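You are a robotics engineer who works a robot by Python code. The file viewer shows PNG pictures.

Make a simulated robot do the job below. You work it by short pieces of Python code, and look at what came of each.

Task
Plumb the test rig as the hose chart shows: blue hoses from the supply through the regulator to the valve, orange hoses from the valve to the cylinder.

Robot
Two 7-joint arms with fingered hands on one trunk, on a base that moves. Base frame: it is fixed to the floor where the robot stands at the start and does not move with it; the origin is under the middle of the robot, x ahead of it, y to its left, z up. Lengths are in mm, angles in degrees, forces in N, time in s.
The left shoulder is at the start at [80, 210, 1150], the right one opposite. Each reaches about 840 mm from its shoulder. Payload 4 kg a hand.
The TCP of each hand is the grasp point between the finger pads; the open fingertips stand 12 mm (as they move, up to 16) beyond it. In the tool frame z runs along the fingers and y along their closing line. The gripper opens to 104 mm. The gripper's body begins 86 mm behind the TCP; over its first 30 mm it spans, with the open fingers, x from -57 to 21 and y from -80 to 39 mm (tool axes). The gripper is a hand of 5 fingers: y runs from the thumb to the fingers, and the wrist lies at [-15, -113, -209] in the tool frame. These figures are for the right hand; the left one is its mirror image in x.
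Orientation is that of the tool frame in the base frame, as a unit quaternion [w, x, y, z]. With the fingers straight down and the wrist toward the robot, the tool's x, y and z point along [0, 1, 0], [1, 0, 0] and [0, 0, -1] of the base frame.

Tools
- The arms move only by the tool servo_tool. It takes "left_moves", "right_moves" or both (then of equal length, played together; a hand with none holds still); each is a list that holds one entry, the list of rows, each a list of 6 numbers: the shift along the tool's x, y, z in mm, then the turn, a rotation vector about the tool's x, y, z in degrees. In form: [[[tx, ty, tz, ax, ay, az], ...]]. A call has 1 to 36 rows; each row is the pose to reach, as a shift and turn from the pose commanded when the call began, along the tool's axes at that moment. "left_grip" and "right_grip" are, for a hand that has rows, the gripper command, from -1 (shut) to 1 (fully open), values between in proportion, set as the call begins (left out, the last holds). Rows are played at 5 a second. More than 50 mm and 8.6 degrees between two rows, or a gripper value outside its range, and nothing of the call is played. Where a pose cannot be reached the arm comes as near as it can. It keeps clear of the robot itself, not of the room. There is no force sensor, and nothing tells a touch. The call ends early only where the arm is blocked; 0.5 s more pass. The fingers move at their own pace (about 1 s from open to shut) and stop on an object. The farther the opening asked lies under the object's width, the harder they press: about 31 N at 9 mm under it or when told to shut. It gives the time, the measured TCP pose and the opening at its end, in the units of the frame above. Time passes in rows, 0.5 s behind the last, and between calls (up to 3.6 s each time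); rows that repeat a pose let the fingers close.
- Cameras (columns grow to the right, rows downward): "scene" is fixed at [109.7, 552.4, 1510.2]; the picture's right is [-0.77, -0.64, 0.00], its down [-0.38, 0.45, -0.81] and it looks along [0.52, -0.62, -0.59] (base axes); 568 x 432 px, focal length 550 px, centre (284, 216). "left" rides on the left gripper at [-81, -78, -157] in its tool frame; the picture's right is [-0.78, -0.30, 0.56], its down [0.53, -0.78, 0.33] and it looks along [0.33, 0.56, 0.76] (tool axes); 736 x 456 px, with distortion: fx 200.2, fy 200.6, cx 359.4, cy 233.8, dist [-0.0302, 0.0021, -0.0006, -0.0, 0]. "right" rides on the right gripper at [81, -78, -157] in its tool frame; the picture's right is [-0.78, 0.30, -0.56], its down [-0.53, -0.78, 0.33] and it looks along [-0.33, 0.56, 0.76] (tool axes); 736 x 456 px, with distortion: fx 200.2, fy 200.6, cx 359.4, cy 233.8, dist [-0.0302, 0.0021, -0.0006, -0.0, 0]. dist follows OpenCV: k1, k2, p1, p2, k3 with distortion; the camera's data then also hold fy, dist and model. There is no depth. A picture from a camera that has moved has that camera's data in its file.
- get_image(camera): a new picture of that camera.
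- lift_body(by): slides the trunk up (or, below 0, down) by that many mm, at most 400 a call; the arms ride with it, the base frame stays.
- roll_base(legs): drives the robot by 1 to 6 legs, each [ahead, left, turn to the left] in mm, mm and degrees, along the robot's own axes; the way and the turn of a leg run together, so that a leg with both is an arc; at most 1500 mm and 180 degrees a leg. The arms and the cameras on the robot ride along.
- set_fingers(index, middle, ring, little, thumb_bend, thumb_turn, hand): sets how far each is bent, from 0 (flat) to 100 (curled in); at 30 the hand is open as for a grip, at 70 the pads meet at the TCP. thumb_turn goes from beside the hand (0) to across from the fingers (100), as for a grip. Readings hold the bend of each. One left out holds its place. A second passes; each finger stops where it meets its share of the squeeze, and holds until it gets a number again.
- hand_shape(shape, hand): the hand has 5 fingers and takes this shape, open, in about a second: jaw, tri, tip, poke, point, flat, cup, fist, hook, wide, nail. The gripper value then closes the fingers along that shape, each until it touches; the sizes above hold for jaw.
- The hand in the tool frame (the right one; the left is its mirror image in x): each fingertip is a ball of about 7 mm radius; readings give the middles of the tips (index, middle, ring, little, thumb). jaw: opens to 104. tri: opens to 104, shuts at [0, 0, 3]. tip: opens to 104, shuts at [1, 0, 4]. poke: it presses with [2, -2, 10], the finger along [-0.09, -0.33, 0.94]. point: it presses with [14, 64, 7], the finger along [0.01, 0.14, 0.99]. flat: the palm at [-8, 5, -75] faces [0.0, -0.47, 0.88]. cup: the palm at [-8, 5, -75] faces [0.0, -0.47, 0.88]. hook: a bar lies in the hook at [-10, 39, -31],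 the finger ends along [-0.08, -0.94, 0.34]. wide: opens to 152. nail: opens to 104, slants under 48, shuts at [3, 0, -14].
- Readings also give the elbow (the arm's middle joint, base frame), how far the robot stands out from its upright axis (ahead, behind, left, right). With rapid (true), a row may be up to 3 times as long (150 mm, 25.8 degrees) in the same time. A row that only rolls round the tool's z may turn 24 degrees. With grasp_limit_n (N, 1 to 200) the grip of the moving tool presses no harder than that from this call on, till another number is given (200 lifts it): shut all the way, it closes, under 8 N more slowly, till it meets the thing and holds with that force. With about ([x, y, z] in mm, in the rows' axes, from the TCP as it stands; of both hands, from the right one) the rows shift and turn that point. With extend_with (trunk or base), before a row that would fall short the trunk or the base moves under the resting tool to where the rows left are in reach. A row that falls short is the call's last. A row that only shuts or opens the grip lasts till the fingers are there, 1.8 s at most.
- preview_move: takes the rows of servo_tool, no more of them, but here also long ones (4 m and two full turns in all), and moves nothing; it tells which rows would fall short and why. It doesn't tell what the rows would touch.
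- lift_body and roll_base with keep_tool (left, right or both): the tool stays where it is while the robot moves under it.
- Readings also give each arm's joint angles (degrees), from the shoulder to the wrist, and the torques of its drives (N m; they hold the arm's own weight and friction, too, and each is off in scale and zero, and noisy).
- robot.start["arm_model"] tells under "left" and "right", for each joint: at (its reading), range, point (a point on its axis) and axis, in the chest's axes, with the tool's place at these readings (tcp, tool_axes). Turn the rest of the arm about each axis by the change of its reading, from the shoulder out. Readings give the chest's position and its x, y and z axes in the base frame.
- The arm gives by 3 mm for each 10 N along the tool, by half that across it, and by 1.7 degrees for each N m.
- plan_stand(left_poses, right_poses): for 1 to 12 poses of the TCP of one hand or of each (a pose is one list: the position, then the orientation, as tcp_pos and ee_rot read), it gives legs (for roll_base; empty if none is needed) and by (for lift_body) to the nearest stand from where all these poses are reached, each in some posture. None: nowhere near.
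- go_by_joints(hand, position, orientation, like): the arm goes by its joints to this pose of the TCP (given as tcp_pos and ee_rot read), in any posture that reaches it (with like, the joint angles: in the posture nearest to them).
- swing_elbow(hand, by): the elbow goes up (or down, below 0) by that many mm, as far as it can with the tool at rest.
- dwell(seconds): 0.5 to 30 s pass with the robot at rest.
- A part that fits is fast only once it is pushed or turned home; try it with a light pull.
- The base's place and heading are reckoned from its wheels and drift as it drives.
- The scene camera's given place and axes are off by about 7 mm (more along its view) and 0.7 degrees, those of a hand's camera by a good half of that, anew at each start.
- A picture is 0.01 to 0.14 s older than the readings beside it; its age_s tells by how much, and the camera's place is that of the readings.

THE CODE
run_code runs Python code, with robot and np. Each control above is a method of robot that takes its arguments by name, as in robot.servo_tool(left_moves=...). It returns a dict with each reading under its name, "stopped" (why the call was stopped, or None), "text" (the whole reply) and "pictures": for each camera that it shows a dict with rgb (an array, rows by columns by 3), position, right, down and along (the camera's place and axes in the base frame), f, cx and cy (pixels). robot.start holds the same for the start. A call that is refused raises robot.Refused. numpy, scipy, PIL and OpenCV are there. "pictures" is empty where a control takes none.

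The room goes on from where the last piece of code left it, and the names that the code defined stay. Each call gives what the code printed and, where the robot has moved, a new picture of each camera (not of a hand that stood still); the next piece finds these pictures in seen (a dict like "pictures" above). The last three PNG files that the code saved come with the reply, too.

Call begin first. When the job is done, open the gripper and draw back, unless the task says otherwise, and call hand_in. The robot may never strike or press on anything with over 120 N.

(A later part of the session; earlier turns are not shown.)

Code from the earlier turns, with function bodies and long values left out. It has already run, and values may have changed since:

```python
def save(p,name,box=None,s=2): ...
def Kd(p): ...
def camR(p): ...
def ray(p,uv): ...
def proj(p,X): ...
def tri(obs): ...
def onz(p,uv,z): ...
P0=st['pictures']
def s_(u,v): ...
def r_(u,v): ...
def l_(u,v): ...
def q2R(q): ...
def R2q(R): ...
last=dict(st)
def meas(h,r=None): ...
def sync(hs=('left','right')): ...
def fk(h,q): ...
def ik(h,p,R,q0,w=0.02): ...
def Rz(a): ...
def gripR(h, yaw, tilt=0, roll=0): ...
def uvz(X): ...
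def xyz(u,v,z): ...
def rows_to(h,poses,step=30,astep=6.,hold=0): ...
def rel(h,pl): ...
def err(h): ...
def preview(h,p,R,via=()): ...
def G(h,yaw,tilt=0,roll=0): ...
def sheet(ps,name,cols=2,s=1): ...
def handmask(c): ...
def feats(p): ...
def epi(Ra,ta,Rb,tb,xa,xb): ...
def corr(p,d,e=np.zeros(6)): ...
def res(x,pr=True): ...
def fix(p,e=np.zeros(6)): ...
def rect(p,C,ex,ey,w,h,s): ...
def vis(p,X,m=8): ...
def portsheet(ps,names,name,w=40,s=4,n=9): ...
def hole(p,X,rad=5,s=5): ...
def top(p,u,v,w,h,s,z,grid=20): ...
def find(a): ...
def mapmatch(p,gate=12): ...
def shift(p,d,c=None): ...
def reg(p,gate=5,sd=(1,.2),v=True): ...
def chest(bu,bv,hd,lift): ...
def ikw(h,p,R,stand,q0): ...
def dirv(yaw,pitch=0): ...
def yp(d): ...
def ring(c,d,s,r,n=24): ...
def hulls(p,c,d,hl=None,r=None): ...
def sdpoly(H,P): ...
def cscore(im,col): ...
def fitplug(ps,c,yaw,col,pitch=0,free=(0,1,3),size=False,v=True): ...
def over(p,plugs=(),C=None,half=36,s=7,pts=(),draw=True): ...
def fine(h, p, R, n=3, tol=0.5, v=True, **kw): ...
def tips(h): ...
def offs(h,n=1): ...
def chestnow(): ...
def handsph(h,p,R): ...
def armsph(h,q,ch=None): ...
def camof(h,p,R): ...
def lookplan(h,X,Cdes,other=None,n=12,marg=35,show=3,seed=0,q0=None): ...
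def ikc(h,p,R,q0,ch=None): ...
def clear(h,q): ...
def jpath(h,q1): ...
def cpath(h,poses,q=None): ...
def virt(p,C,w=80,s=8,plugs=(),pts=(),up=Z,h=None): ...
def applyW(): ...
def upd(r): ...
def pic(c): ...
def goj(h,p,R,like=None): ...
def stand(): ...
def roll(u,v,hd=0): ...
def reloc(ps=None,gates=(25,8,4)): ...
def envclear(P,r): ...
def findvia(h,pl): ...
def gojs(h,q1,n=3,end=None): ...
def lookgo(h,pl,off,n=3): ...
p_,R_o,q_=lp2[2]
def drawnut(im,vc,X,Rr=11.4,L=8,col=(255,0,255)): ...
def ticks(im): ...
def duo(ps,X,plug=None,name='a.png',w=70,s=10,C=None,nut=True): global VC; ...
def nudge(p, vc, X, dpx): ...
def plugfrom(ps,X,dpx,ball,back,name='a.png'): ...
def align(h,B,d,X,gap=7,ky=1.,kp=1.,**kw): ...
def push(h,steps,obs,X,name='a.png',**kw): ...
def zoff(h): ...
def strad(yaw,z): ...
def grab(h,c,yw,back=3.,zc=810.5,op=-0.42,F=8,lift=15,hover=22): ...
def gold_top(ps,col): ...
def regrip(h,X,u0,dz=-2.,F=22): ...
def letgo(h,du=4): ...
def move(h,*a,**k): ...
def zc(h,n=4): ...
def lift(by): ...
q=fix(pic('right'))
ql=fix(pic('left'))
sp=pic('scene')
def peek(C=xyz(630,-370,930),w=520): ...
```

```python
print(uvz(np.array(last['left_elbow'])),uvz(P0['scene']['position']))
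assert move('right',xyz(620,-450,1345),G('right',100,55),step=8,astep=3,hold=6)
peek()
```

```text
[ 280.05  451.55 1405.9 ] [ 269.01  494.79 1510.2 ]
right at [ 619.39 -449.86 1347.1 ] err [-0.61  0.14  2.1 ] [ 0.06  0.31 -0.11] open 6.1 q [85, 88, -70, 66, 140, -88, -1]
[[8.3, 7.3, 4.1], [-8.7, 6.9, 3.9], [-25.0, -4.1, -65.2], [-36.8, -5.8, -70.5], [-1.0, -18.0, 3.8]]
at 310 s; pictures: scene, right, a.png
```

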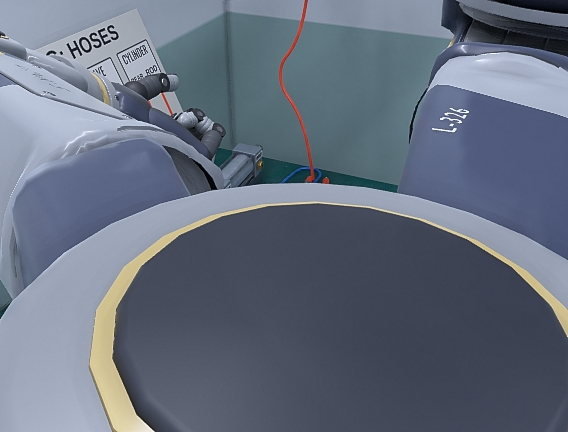

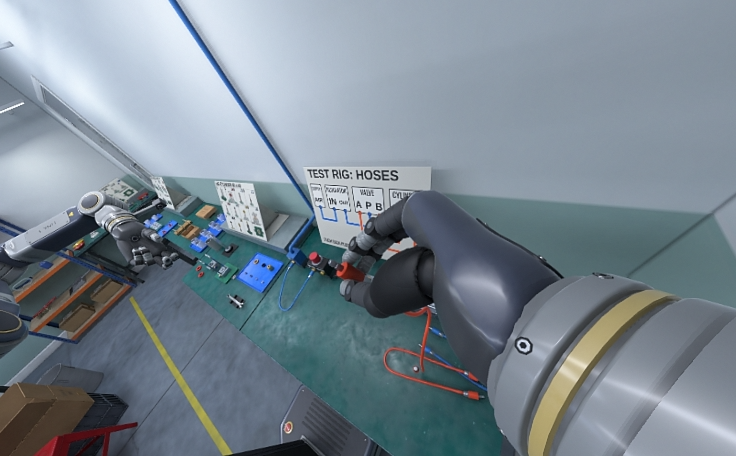

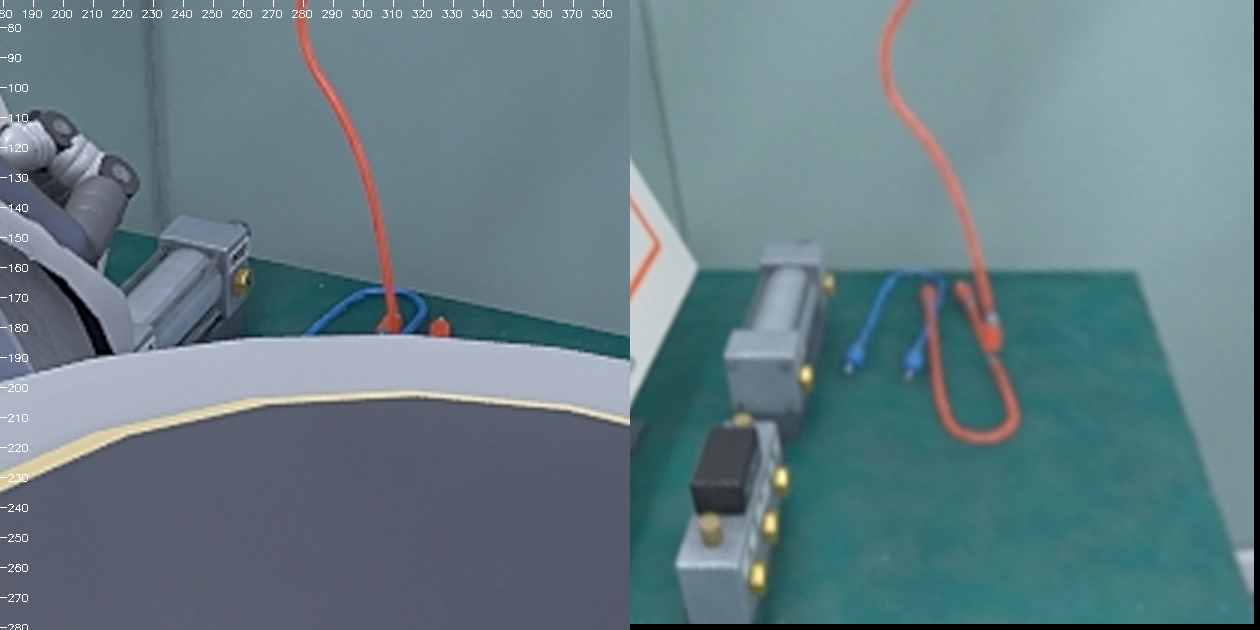

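```python
assert move('right',xyz(530,-180,1350),G('right',100,55),step=14,astep=3,hold=8)
lift(-70)
assert move('right',xyz(515,-270,1240),G('right',100,55),step=12,astep=3)
lift(-90)
assert move('right',xyz(505,-340,1120),G('right',100,50),step=12,astep=3,hold=2)
peek(xyz(540,-280,900))
```

```text
right at [ 529.55 -179.43 1350.3 ] err [-0.45  0.57  0.3 ] [-0.02  0.37 -0.06] open 5.5 q [91, 91, -68, 126, 128, -49, 42]
chest z 1307.3
right at [ 512.4  -271.22 1240.7 ] err [-2.6  -1.22  0.7 ] [ 0.18 -0.29 -0.13] open 6.4 q [103, 73, -69, 119, 127, -69, 24]
chest z 1217.5
right at [ 503.33 -338.92 1119.4 ] err [-1.67  1.08 -0.6 ] [-0.18  0.12  0.36] open 6.8 q [103, 62, -60, 110, 118, -89, 16]
[[9.4, 7.1, 5.0], [-8.7, 6.9, 3.9], [-25.0, -4.1, -65.2], [-36.8, -5.8, -70.5], [-1.1, -17.9, 2.8]]
at 328 s; pictures: scene, right, left, a.png
```

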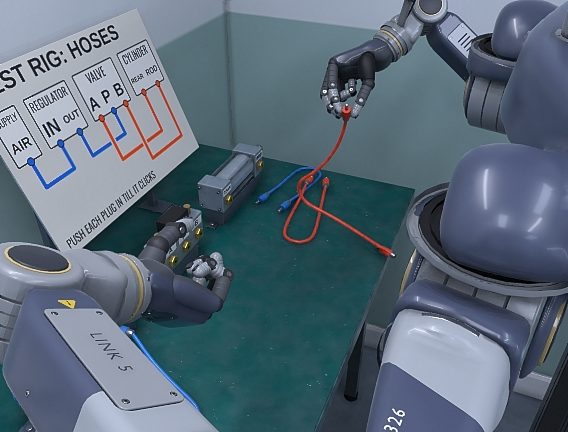

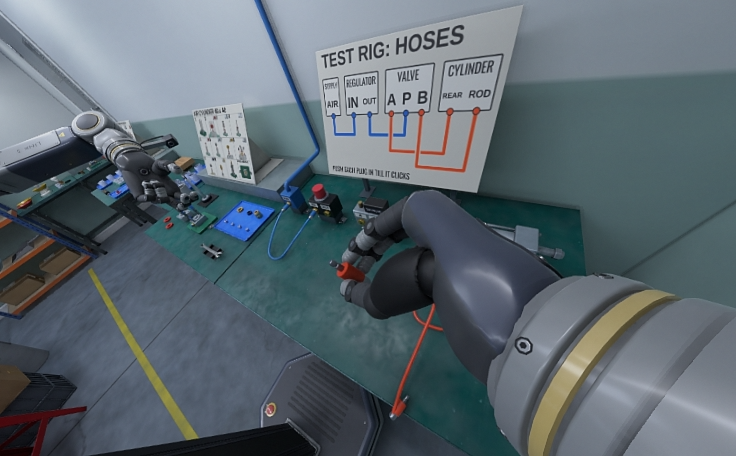

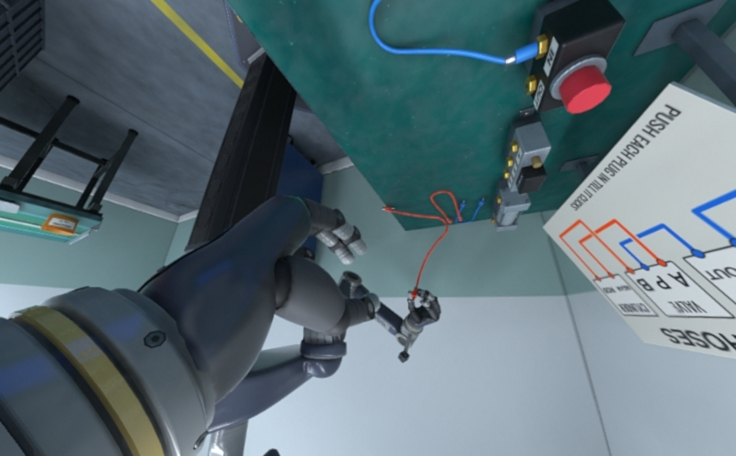

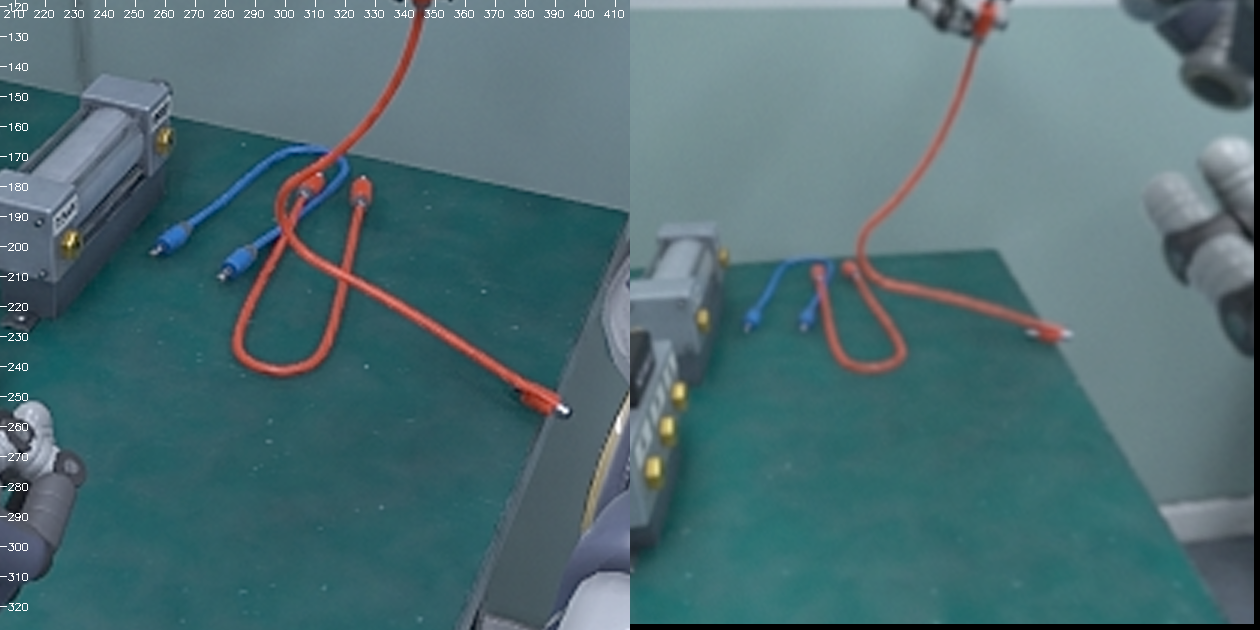

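```python
assert move('right',xyz(590,-290,1190),G('right',100,50),step=12,astep=3)
lift(60)
assert move('right',xyz(640,-220,1290),G('right',100,55),step=12,astep=3,hold=5)
peek(xyz(560,-280,900))
```

```text
right at [ 591.96 -290.08 1191.  ] err [ 1.96 -0.08  1.  ] [-0.17  0.05  0.5 ] open 6.7 q [81, 74, -53, 102, 116, -80, 31]
chest z 1276.7
right at [ 639.06 -220.4  1288.3 ] err [-0.94 -0.4  -1.7 ] [-0.09 -0.13 -0.21] open 6.7 q [68, 81, -53, 99, 113, -70, 42]
[[9.4, 7.1, 5.0], [-8.7, 6.9, 3.9], [-25.0, -4.1, -65.2], [-36.8, -5.8, -70.5], [-1.1, -17.9, 2.8]]
at 335 s; pictures: scene, right, left, a.png
```

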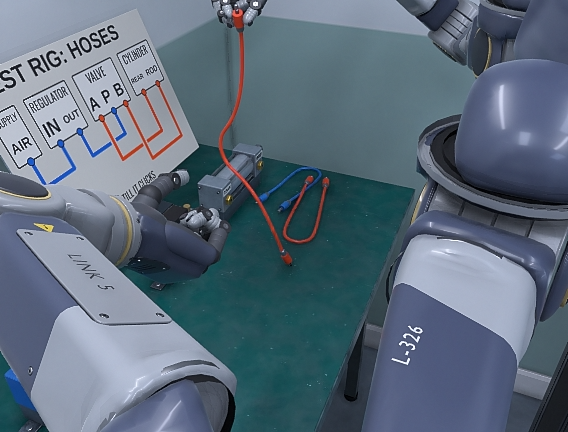

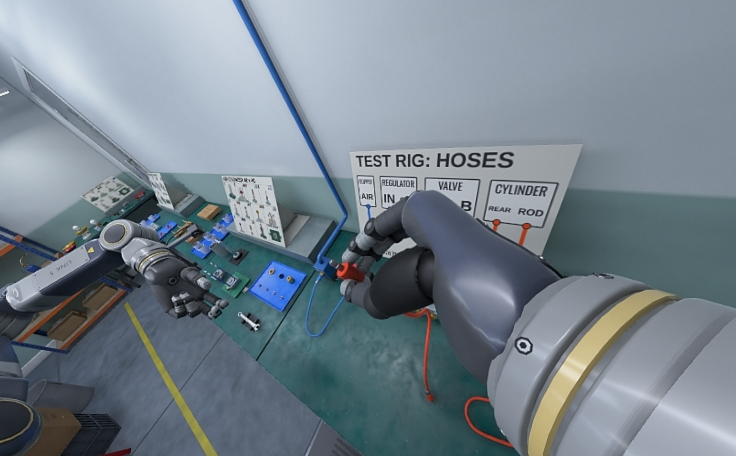

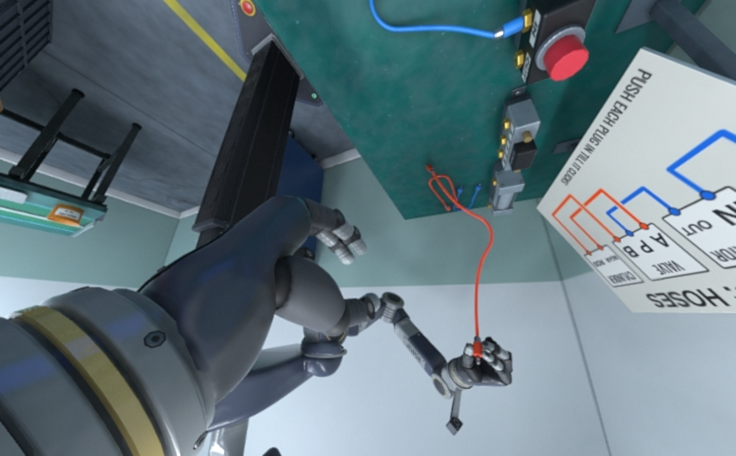

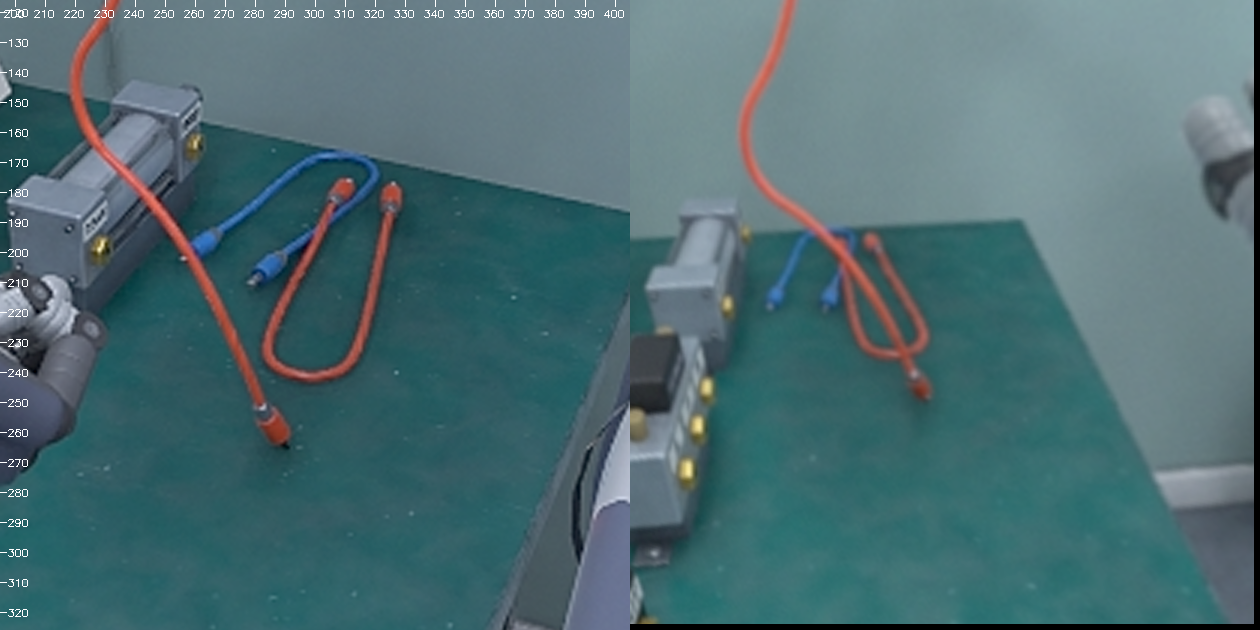

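```python
w_=[(xyz(630,-220,1320),G('right',100,55)),(xyz(590,-200,1325),G('right',60,60)),(xyz(560,-200,1325),G('right',20,65))]
preview('right',*w_[-1],via=w_[:-1]);print(cpath('right',rows_to('right',w_,40,10)))
assert move('right',*w_[-1],via=w_[:-1],step=12,astep=4,hold=10)
peek(xyz(560,-250,950))
```

```text
right hand would fall short: row 8, 9 (row 8: the arm would meet the robot's body; short by 6.0 mm and 7.0 degrees; another posture of the arm reaches the last pose; with extend_with the robot looks for a place from which the rows are in reach)
right fingertips at the last pose, as now bent (base frame): [[601.0, -26.0, 1330.0], [595.0, -30.0, 1315.0], [533.0, -63.0, 1329.0], [523.0, -67.0, 1321.0], [583.0, -8.0, 1322.0]]
(array([225.16, 275.88]), np.float64(23.2), [52, 122, -46, 136, 75, -115, 172])
SHORT right [11.84  5.55 -0.5 ] [-2.01  1.08 17.63] []
Traceback (most recent call last):
  File "code66", line 4, in <module>
    assert move('right',*w_[-1],via=w_[:-1],step=12,astep=4,hold=10)
           ~~~~^^^^^^^^^^^^^^^^^^^^^^^^^^^^^^^^^^^^^^^^^^^^^^^^^^^^^
AssertionError
at 341 s; pictures: scene, right
```

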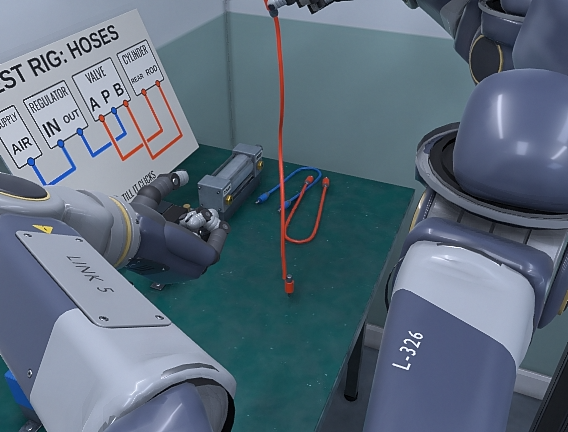

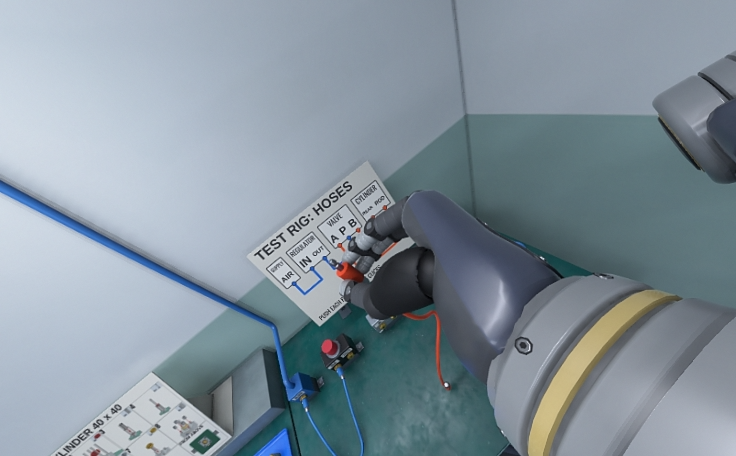

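```python
print(uvz(meas('right')[0]),yp(meas('right')[1][:,0]),last['right_joint angles'])
peek(xyz(540,-220,900),400)
```

```text
[ 572.96 -198.22 1324.5 ] (np.float64(38.82483201925365), np.float64(62.801168822116566)) [50.7, 101.8, -37.5, 139.4, 65.1, -113.0, 148.3]
[[9.4, 7.1, 5.0], [-7.9, 7.1, 3.9], [-25.0, -4.1, -65.2], [-36.8, -5.8, -70.5], [-1.1, -17.9, 2.8]]
at 345 s; pictures: a.png
```

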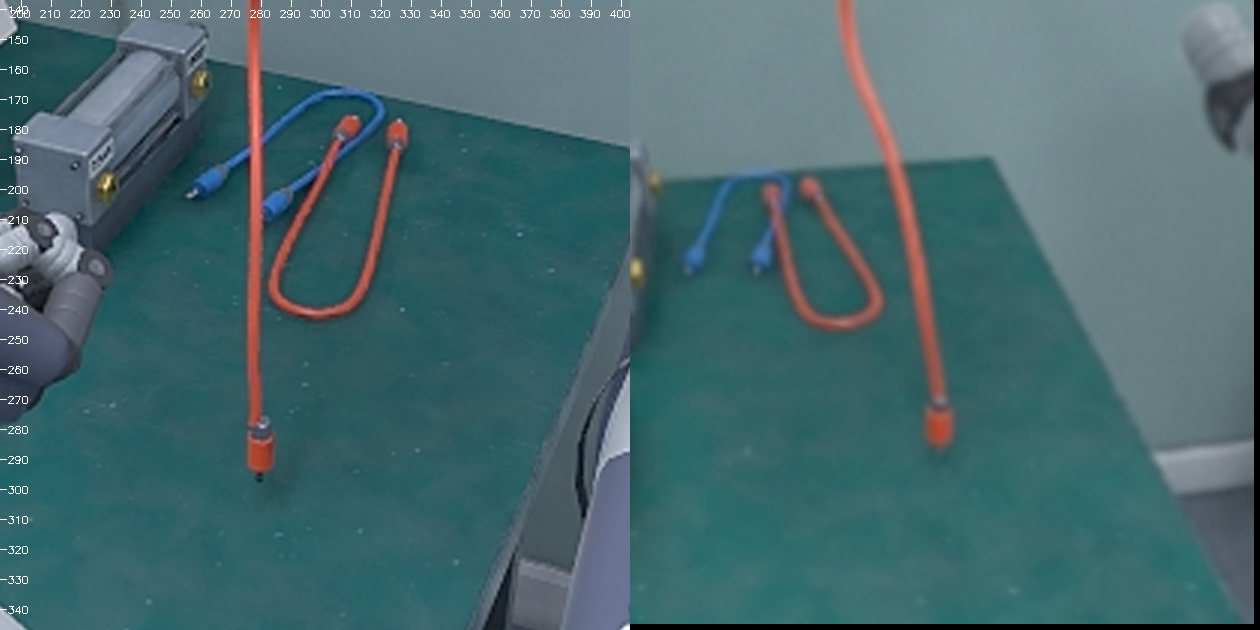

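```python
assert move('left',xyz(560,250,1200),R_o,step=30);print(uvz(np.array(last['left_elbow'])))
Rn=G('right',45,55)
w_=[(xyz(570,-50,1325),Rn),(xyz(568,-75,1300),Rn),(xyz(560,-130,1265),Rn),(xyz(545,-200,1200),Rn)]
preview('right',*w_[-1],via=w_[:-1])
```

```text
left at [ 559.85  250.88 1201.7 ] err [-0.15  0.88  1.7 ] [-0.13  0.04 -0.15] open 35.9 q [82, 97, -91, 77, -26, 104, -69]
[ 260.05  450.75 1304.3 ]
right hand would fall short: row 1, 2, 3, 4, 5, 7, 8 (row 1: the arm would meet the robot's body; short by 36.0 mm and 3.0 degrees; the last pose is in reach with the trunk moved by -100.0 mm; with extend_with the robot looks for a place from which the rows are in reach)
right fingertips at the last pose, as now bent (base frame): [[587.0, -25.0, 1205.0], [583.0, -34.0, 1191.0], [542.0, -88.0, 1216.0], [535.0, -97.0, 1210.0], [562.0, -19.0, 1197.0]]
at 348 s; pictures: scene, left
```

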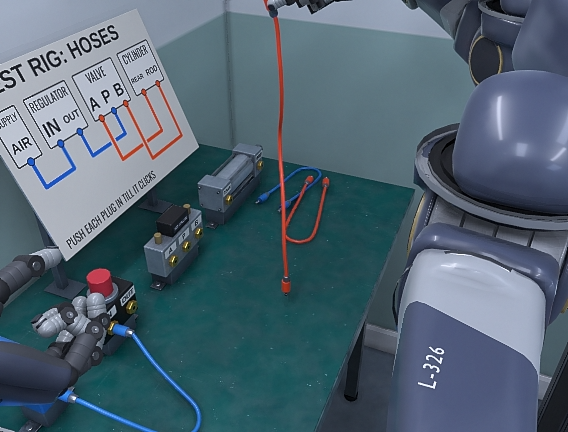

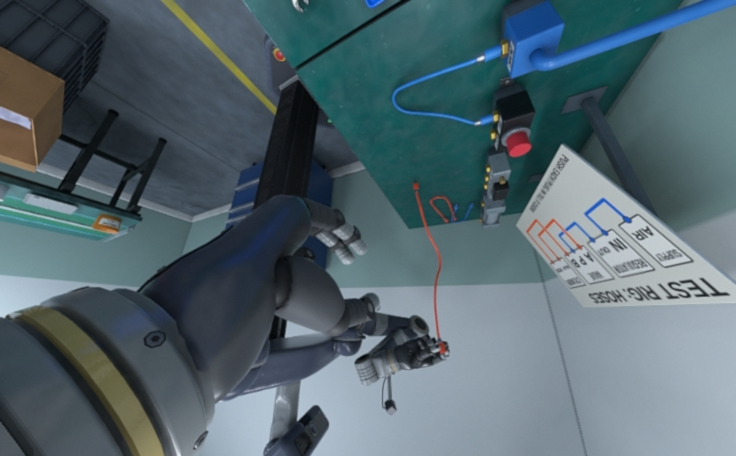

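```python
roll(170,80);upd(robot.dwell(seconds=3));ps=reloc()
p0_=meas('right')[0];print(uvz(p0_));Rn=G('right',45,55)
w_=[(p0_+xyz(0,-25,-25),Rn),(p0_+xyz(-5,-80,-60),Rn),(p0_+xyz(-15,-150,-120),G('right',50,50))]
preview('right',*w_[-1],via=w_[:-1])
```

```text
stand [168.23  77.49   0.62]
reloc n [4, 33] d [ 2.19 -0.31] -0.01 med 0.25
[ 574.8   -64.93 1325.3 ]
every row is in reach
right fingertips at the last pose, as now bent (base frame): [[603.0, -36.0, 1208.0], [599.0, -46.0, 1195.0], [564.0, -101.0, 1227.0], [558.0, -111.0, 1221.0], [578.0, -33.0, 1201.0]]
at 357 s; pictures: scene, right, left
```

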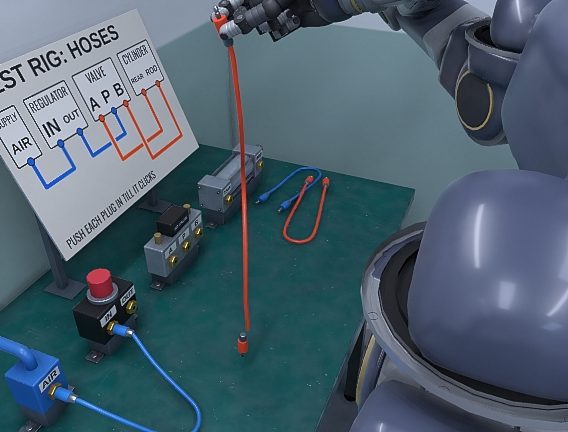

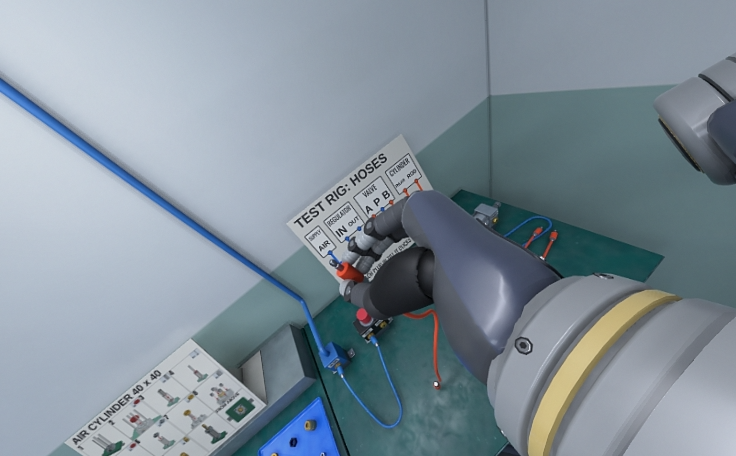

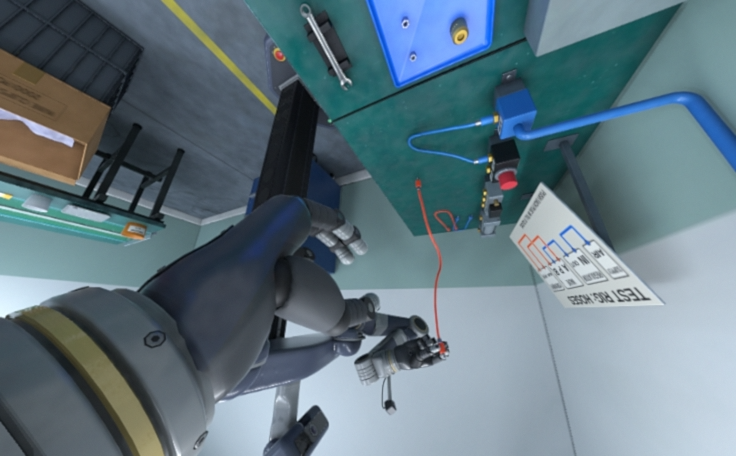

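```python
w_=[(p0_+xyz(0,-15,-18),Rn),(p0_+xyz(-5,-70,-45),Rn),(p0_+xyz(-15,-140,-110),G('right',50,50))]
assert move('right',*w_[-1],via=w_[:-1],step=10,astep=3,hold=2)
peek(xyz(540,-150,900),450)
```

```text
right at [ 559.64 -206.27 1213.8 ] err [-0.16 -1.34 -1.5 ] [ 0.28  0.01 -0.08] open 5.4 q [91, 55, -39, 137, 74, -92, 78]
[[8.0, 7.2, 3.3], [-8.8, 7.0, 4.1], [-25.0, -4.1, -65.2], [-36.8, -5.8, -70.5], [-0.9, -17.7, 3.1]]
at 366 s; pictures: scene, right, a.png
```

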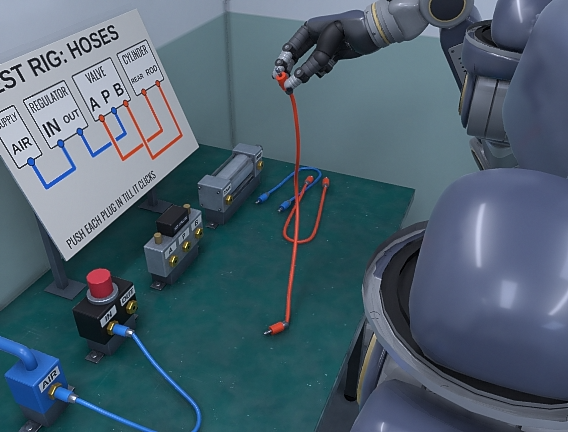

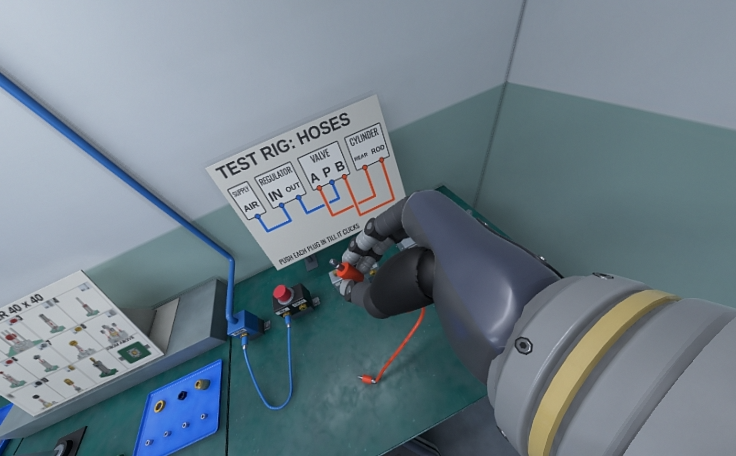

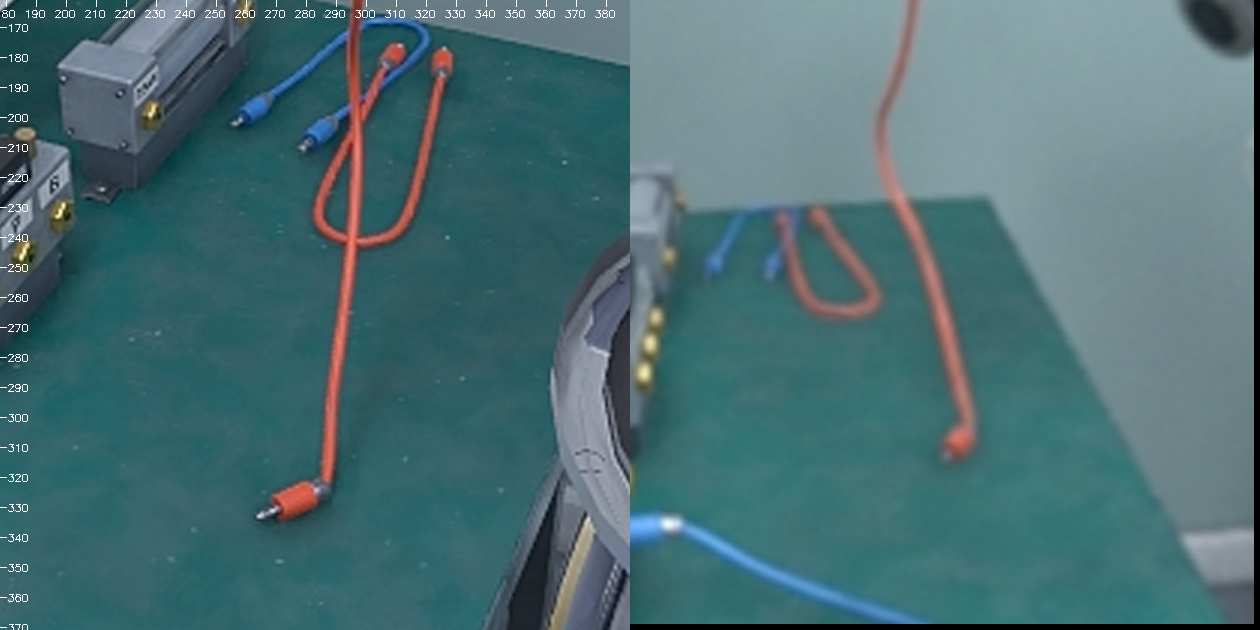

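```python
lift(-65)
w_=[(xyz(525,-270,1080),G('right',65,40)),(xyz(515,-230,990),G('right',78,25))]
assert move('right',*w_[-1],via=w_[:-1],step=10,astep=3,hold=2)
peek(xyz(520,-220,860),450)
```

```text
chest z 1204.4
right at [ 515.05 -230.39  987.4 ] err [ 0.05 -0.39 -2.6 ] [-0.31  0.    0.16] open 4.8 q [99, 24, -50, 130, 59, -105, 11]
[[9.1, 7.1, 3.8], [-10.3, 7.2, 4.7], [-25.0, -4.1, -65.2], [-36.8, -5.8, -70.5], [-2.0, -18.1, 4.5]]
at 372 s; pictures: scene, right, left, a.png
```

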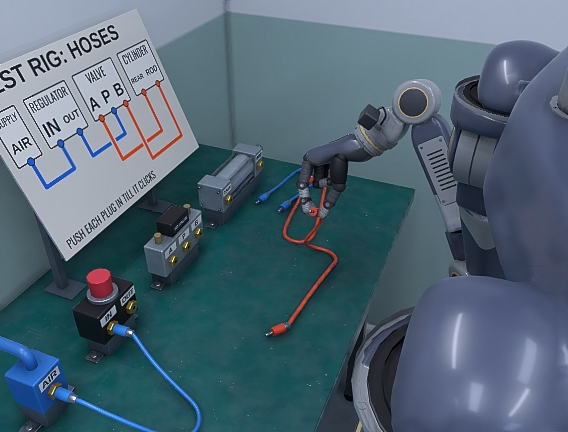

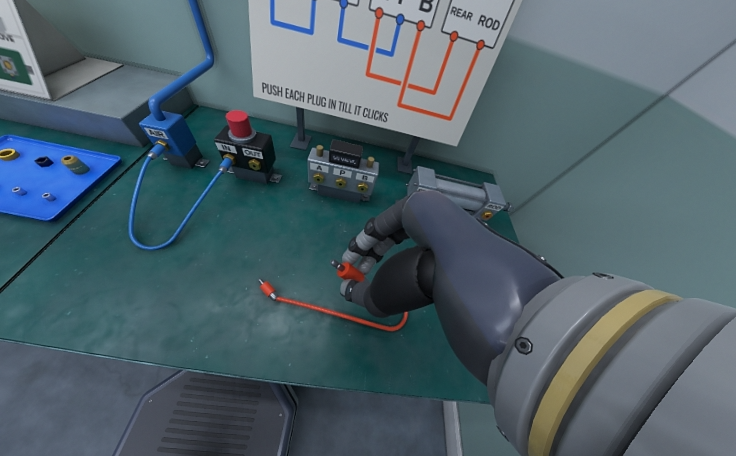

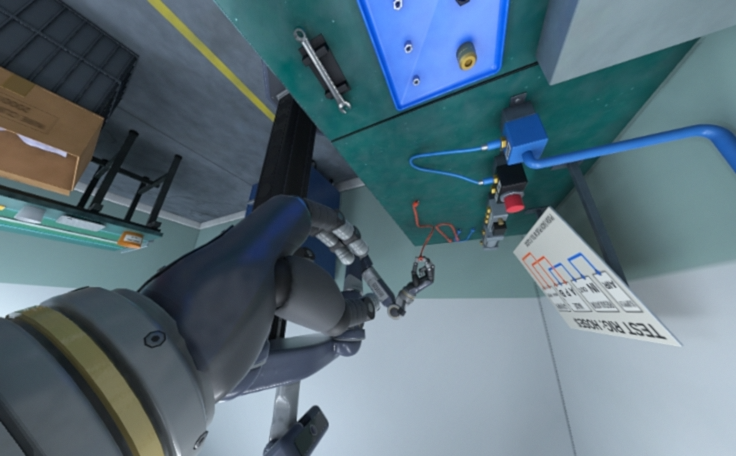

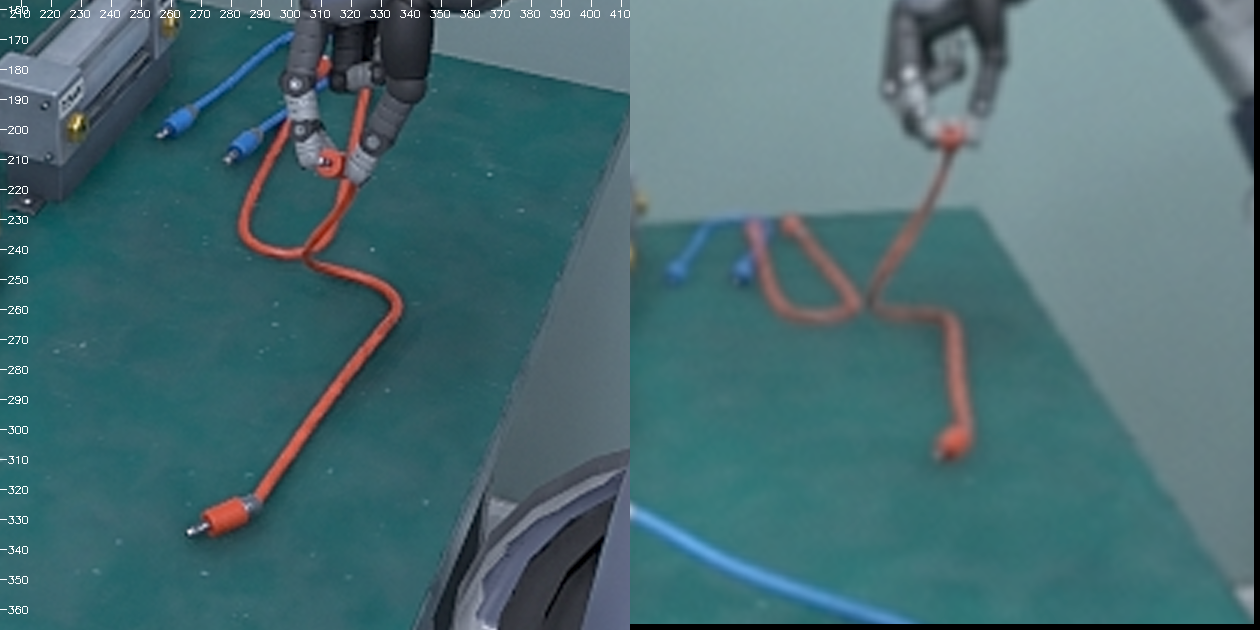

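```python
print(uvz(np.array(last['right_elbow'])))
assert move('right',xyz(545,-165,900),G('right',80,10),step=12,astep=3);print(uvz(np.array(last['right_elbow'])),clear('right',last['right_joint angles']))
assert move('right',xyz(556,-130,835),G('right',80,0),step=12,astep=3,hold=1);print(uvz(np.array(last['right_elbow'])),clear('right',last['right_joint angles']))
assert move('right',xyz(556,-130,816),step=5,hold=1)
move('right',grip=-0.42,hold=4)
assert move('right',xyz(556,-130,880),step=15)
assert move('right',xyz(610,-440,930),G('right',90),step=30,hold=2)
p=reg(fix(pic('right')),gate=8,sd=(2,.3));save(top(p,590,-390,600,380,2.4,808,50),'a.png',s=1)
```

```text
[ 225.22 -237.51  924.2 ]
right at [ 545.94 -165.9   897.7 ] err [ 0.94 -0.9  -2.3 ] [-0.24  0.01  0.18] open 4.8 q [83, -10, -57, 132, 10, -93, -12]
[229.45 -75.47 908.2 ] (np.float64(61.30759019501181), np.float64(439.6829755872284))
right at [ 556.64 -128.5   832.5 ] err [ 0.64  1.5  -2.5 ] [-0.08 -0.09  0.14] open 4.8 q [70, -28, -54, 124, -13, -70, -16]
[188.49   1.97 942.7 ] (np.float64(-3.549018256488921), np.float64(392.29509541803225))
right at [ 554.84 -129.93  820.9 ] err [-1.16  0.07  4.9 ] [-0.26 -0.99  0.23] open 6.3 q [70, -30, -51, 122, -12, -65, -18]
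right at [ 552.78 -131.19  820.6 ] err [-3.22 -1.19  4.6 ] [-0.46 -1.57 -0.1 ] open 30.2 q [69, -30, -51, 123, -13, -64, -18]
right at [ 553.89 -128.91  878.6 ] err [-2.11  1.09 -1.4 ] [-0.15 -0.17  0.14] open 29.0 q [76, -22, -66, 130, -15, -82, -11]
right at [ 612.52 -441.49  927.5 ] err [ 2.52 -1.49 -2.5 ] [0.16 0.02 0.42] open 29.0 q [83, 46, -45, 86, 53, -85, -27]
reg right 74 inl 56 [ 0.02 -1.62  1.22] [ 0.02  0.25 -0.06]
at 385 s; pictures: scene, right, a.png
```

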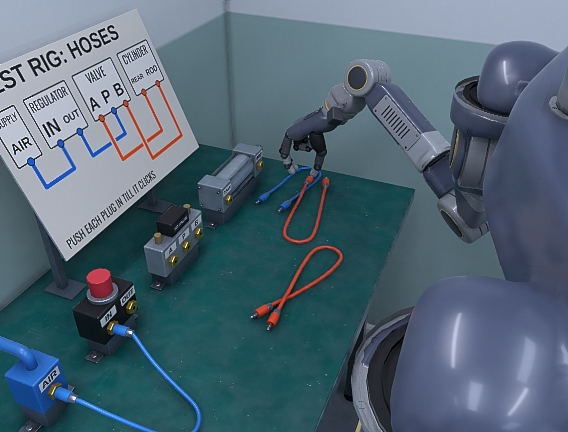

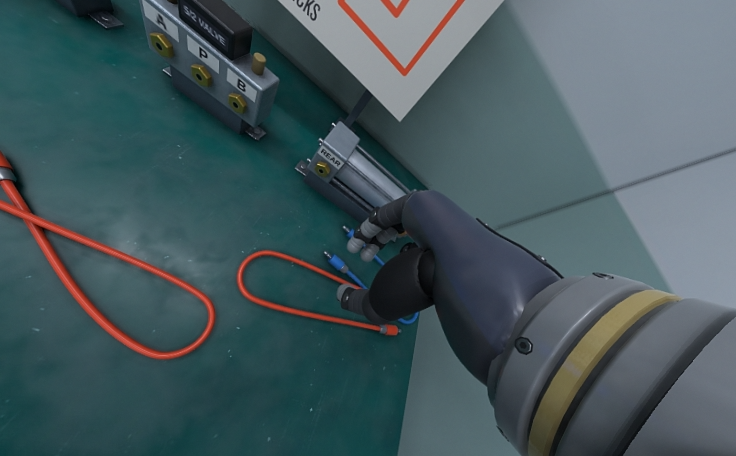

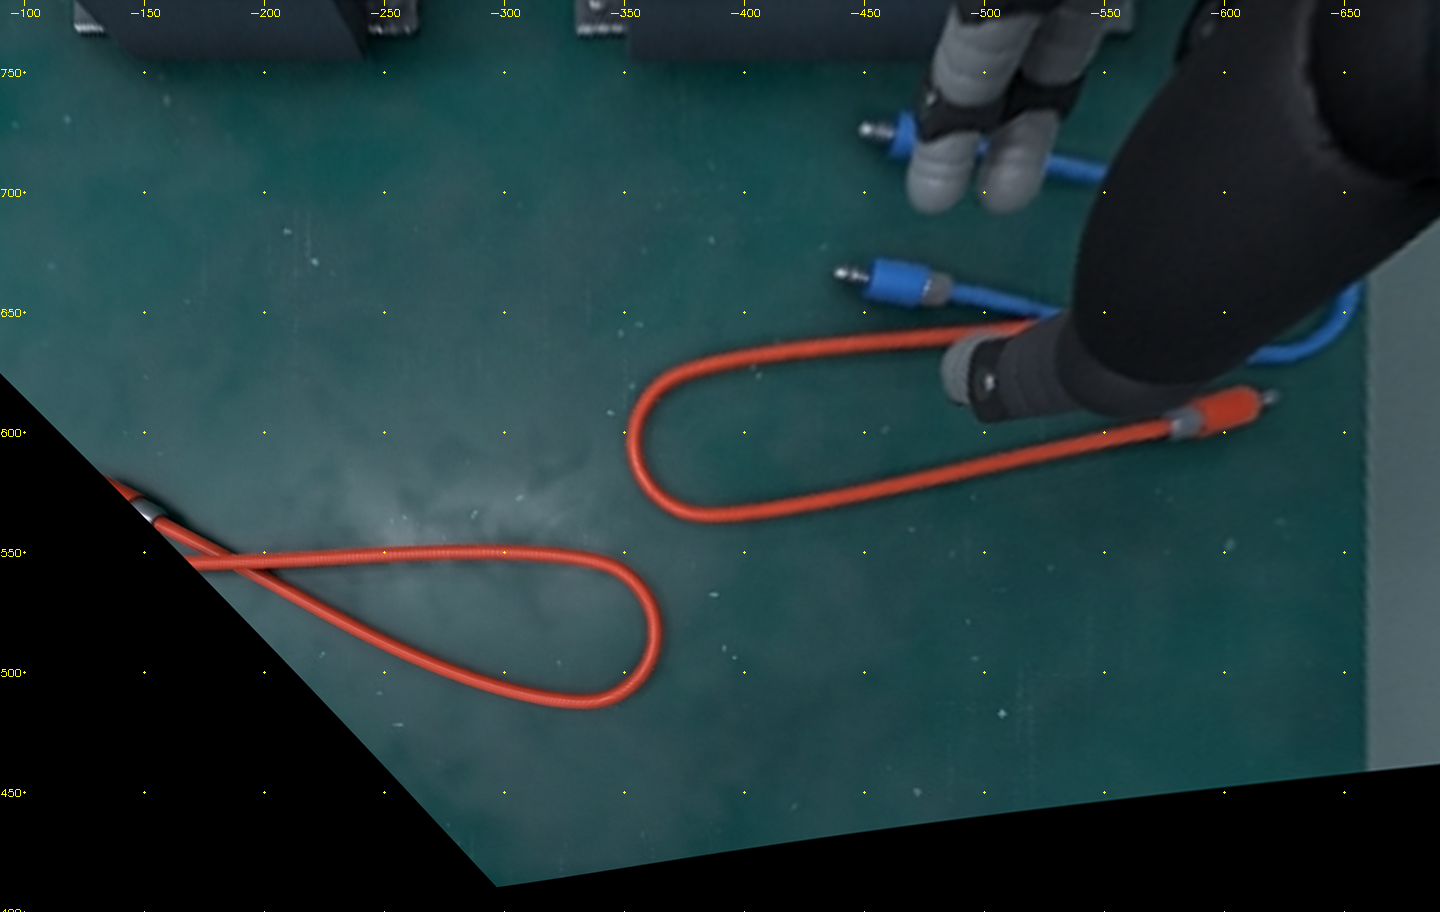

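```python
assert move('right',xyz(560,-330,930),G('right',70),grip=-0.85,step=30,hold=1,grasp_limit_n=6)
roll(170,-40);upd(robot.dwell(seconds=.5));ps=reloc()
r=upd(robot.swing_elbow(hand='right',by=150));print(uvz(np.array(last['right_elbow'])),last['right_joint angles']);sync(['right'])
assert move('right',xyz(525,-345,880),G('right',60),step=30,hold=1)
assert move('right',xyz(522,-335,850),G('right',60),step=20,hold=1)
assert move('right',xyz(522,-335,830),step=10,hold=1)
zt=zc('right',3)+2.7;print(zt)
```

```text
right at [ 561.9  -329.61  927.8 ] err [ 1.9   0.39 -2.2 ] [-0.4   0.09  0.09] open 6.4 q [88, 25, -54, 119, 25, -94, 1]
stand [171.31 -42.97   0.71]
reloc n [15, 43] d [1.06 2.01] -0.15 med 0.47
[ 165.44 -504.32 1078.6 ] [105.3, 64.9, -92.6, 119.3, 45.9, -68.9, 35.1]
right at [ 524.15 -346.65  877.9 ] err [-0.85 -1.65 -2.1 ] [ 0.14 -0.18  0.03] open 9.3 q [100, 59, -117, 132, 15, -80, 71]
right at [ 522.62 -337.7   849.4 ] err [ 0.62 -2.7  -0.6 ] [ 0.14 -0.18  0.03] open 9.3 q [96, 62, -125, 129, 10, -77, 81]
right at [ 522.05 -336.17  830.2 ] err [ 0.05 -1.17  0.2 ] [ 0.14 -0.18  0.03] open 9.3 q [95, 62, -129, 126, 7, -74, 84]
813.8333333333334
at 395 s; pictures: scene, right, left
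```

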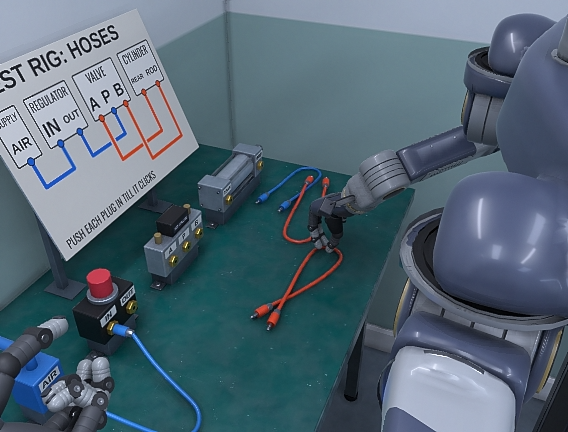

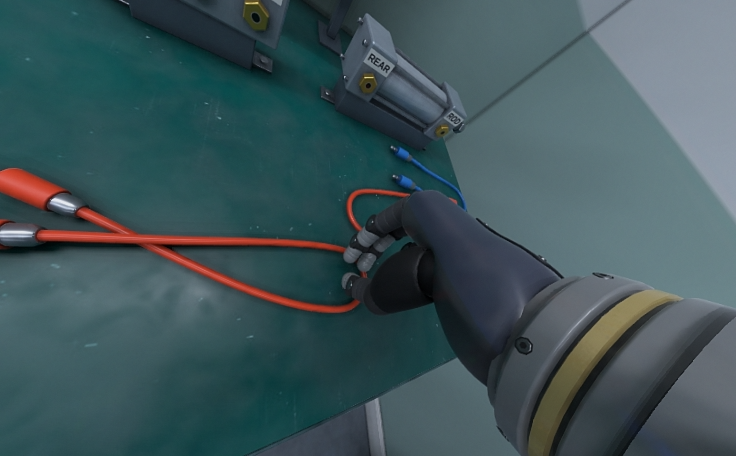

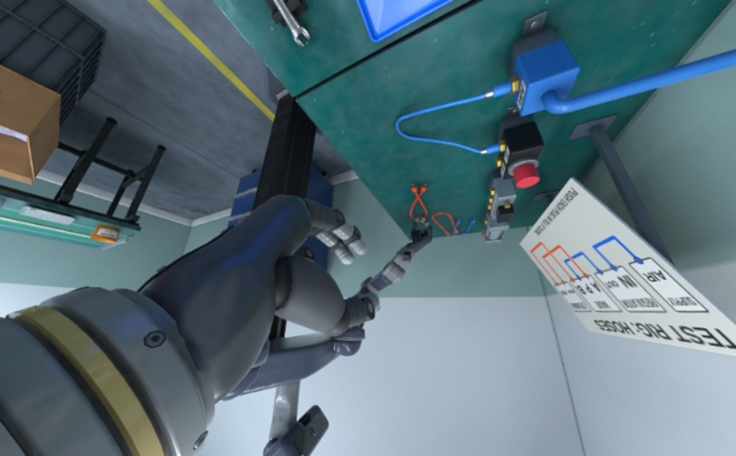

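```python
assert move('right',xyz(519,-330,813.5),step=5,hold=1)
assert move('right',xyz(465,-585,813.5),via=[(xyz(480,-420,813.5),G('right',60))],step=14,hold=1)
print(uvz(np.array(last['right_elbow'])))
assert move('right',xyz(470,-570,870),via=[(xyz(466,-575,816),G('right',60))],step=15)
assert move('right',xyz(590,-390,860),G('right',70),step=25,hold=2)
sp=pic('scene');p=reg(fix(pic('right')),gate=8,sd=(2,.3));save(top(sp,590,-390,600,380,2,808,50),'a.png',s=1)
```

```text
right at [ 519.1 -331.8  812. ] err [ 0.1 -1.8 -1.5] [ 0.14 -0.18  0.03] open 9.3 q [96, 60, -132, 125, 3, -73, 86]
right at [ 463.9  -584.35  815.6 ] err [-1.1   0.65  2.1 ] [ 0.23 -0.11  0.1 ] open 7.4 q [105, 98, -141, 99, 16, -12, 92]
[ 170.84 -529.21 1256.4 ]
SHORT right [ -1.38  -4.72 -29.6 ] [ 0.14 -0.18  0.1 ] []
Traceback (most recent call last):
  File "code74", line 5, in <module>
    assert move('right',xyz(470,-570,870),via=[(xyz(466,-575,816),G('right',60))],step=15)
           ~~~~^^^^^^^^^^^^^^^^^^^^^^^^^^^^^^^^^^^^^^^^^^^^^^^^^^^^^^^^^^^^^^^^^^^^^^^^^^^
AssertionError
at 403 s; pictures: scene, right
```

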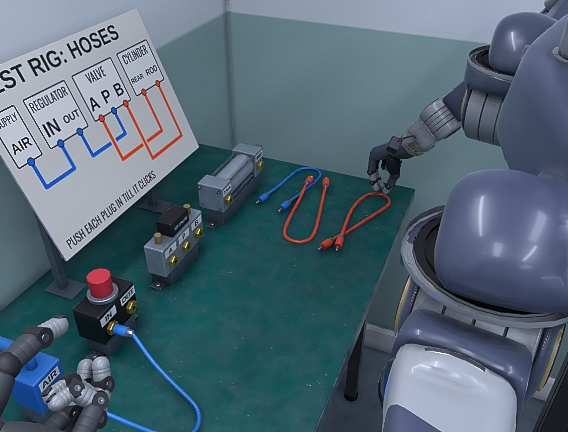

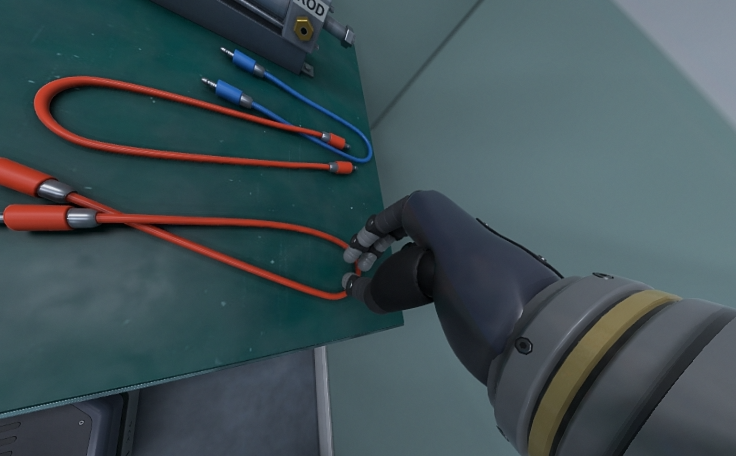

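```python
print(last['right_joint angles'],uvz(meas('right')[0]))
r=upd(robot.swing_elbow(hand='right',by=-150));print(uvz(np.array(last['right_elbow'])),last['right_joint angles']);sync(['right'])
preview('right',xyz(590,-390,860),G('right',70),via=[(xyz(490,-540,865),G('right',60))])
assert move('right',xyz(590,-390,860),G('right',70),via=[(xyz(490,-540,865),G('right',60))],step=25,hold=2)
assert move('right',xyz(598,-385,840),G('right',70),step=25,hold=2)
assert move('right',xyz(598,-385,828),G('right',70),step=25,hold=2)
```

```text
[103.8, 102.9, -141.1, 103.6, 15.2, -13.5, 96.2] [ 467.28 -574.09  840.4 ]
[ 167.53 -522.96 1278.5 ] [105.3, 102.1, -139.2, 103.8, 21.4, -14.0, 88.6]
every row is in reach
right fingertips at the last pose, as now bent (base frame): [[686.0, -192.0, 856.0], [686.0, -210.0, 856.0], [666.0, -225.0, 915.0], [665.0, -236.0, 921.0], [662.0, -200.0, 857.0]]
right at [ 589.55 -389.43  859.1 ] err [-0.45  0.57 -0.9 ] [-0.24  0.09 -0.38] open 7.7 q [81, 90, -124, 116, 30, -49, 87]
right at [ 597.22 -384.58  838.9 ] err [-0.78  0.42 -1.1 ] [-0.24  0.09  0.26] open 7.7 q [79, 86, -125, 113, 27, -49, 88]
right at [ 599.67 -385.44  826.7 ] err [ 1.67 -0.44 -1.3 ] [-0.16  0.17  0.1 ] open 7.7 q [78, 84, -127, 110, 24, -48, 88]
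at 409 s; pictures: scene, right
```

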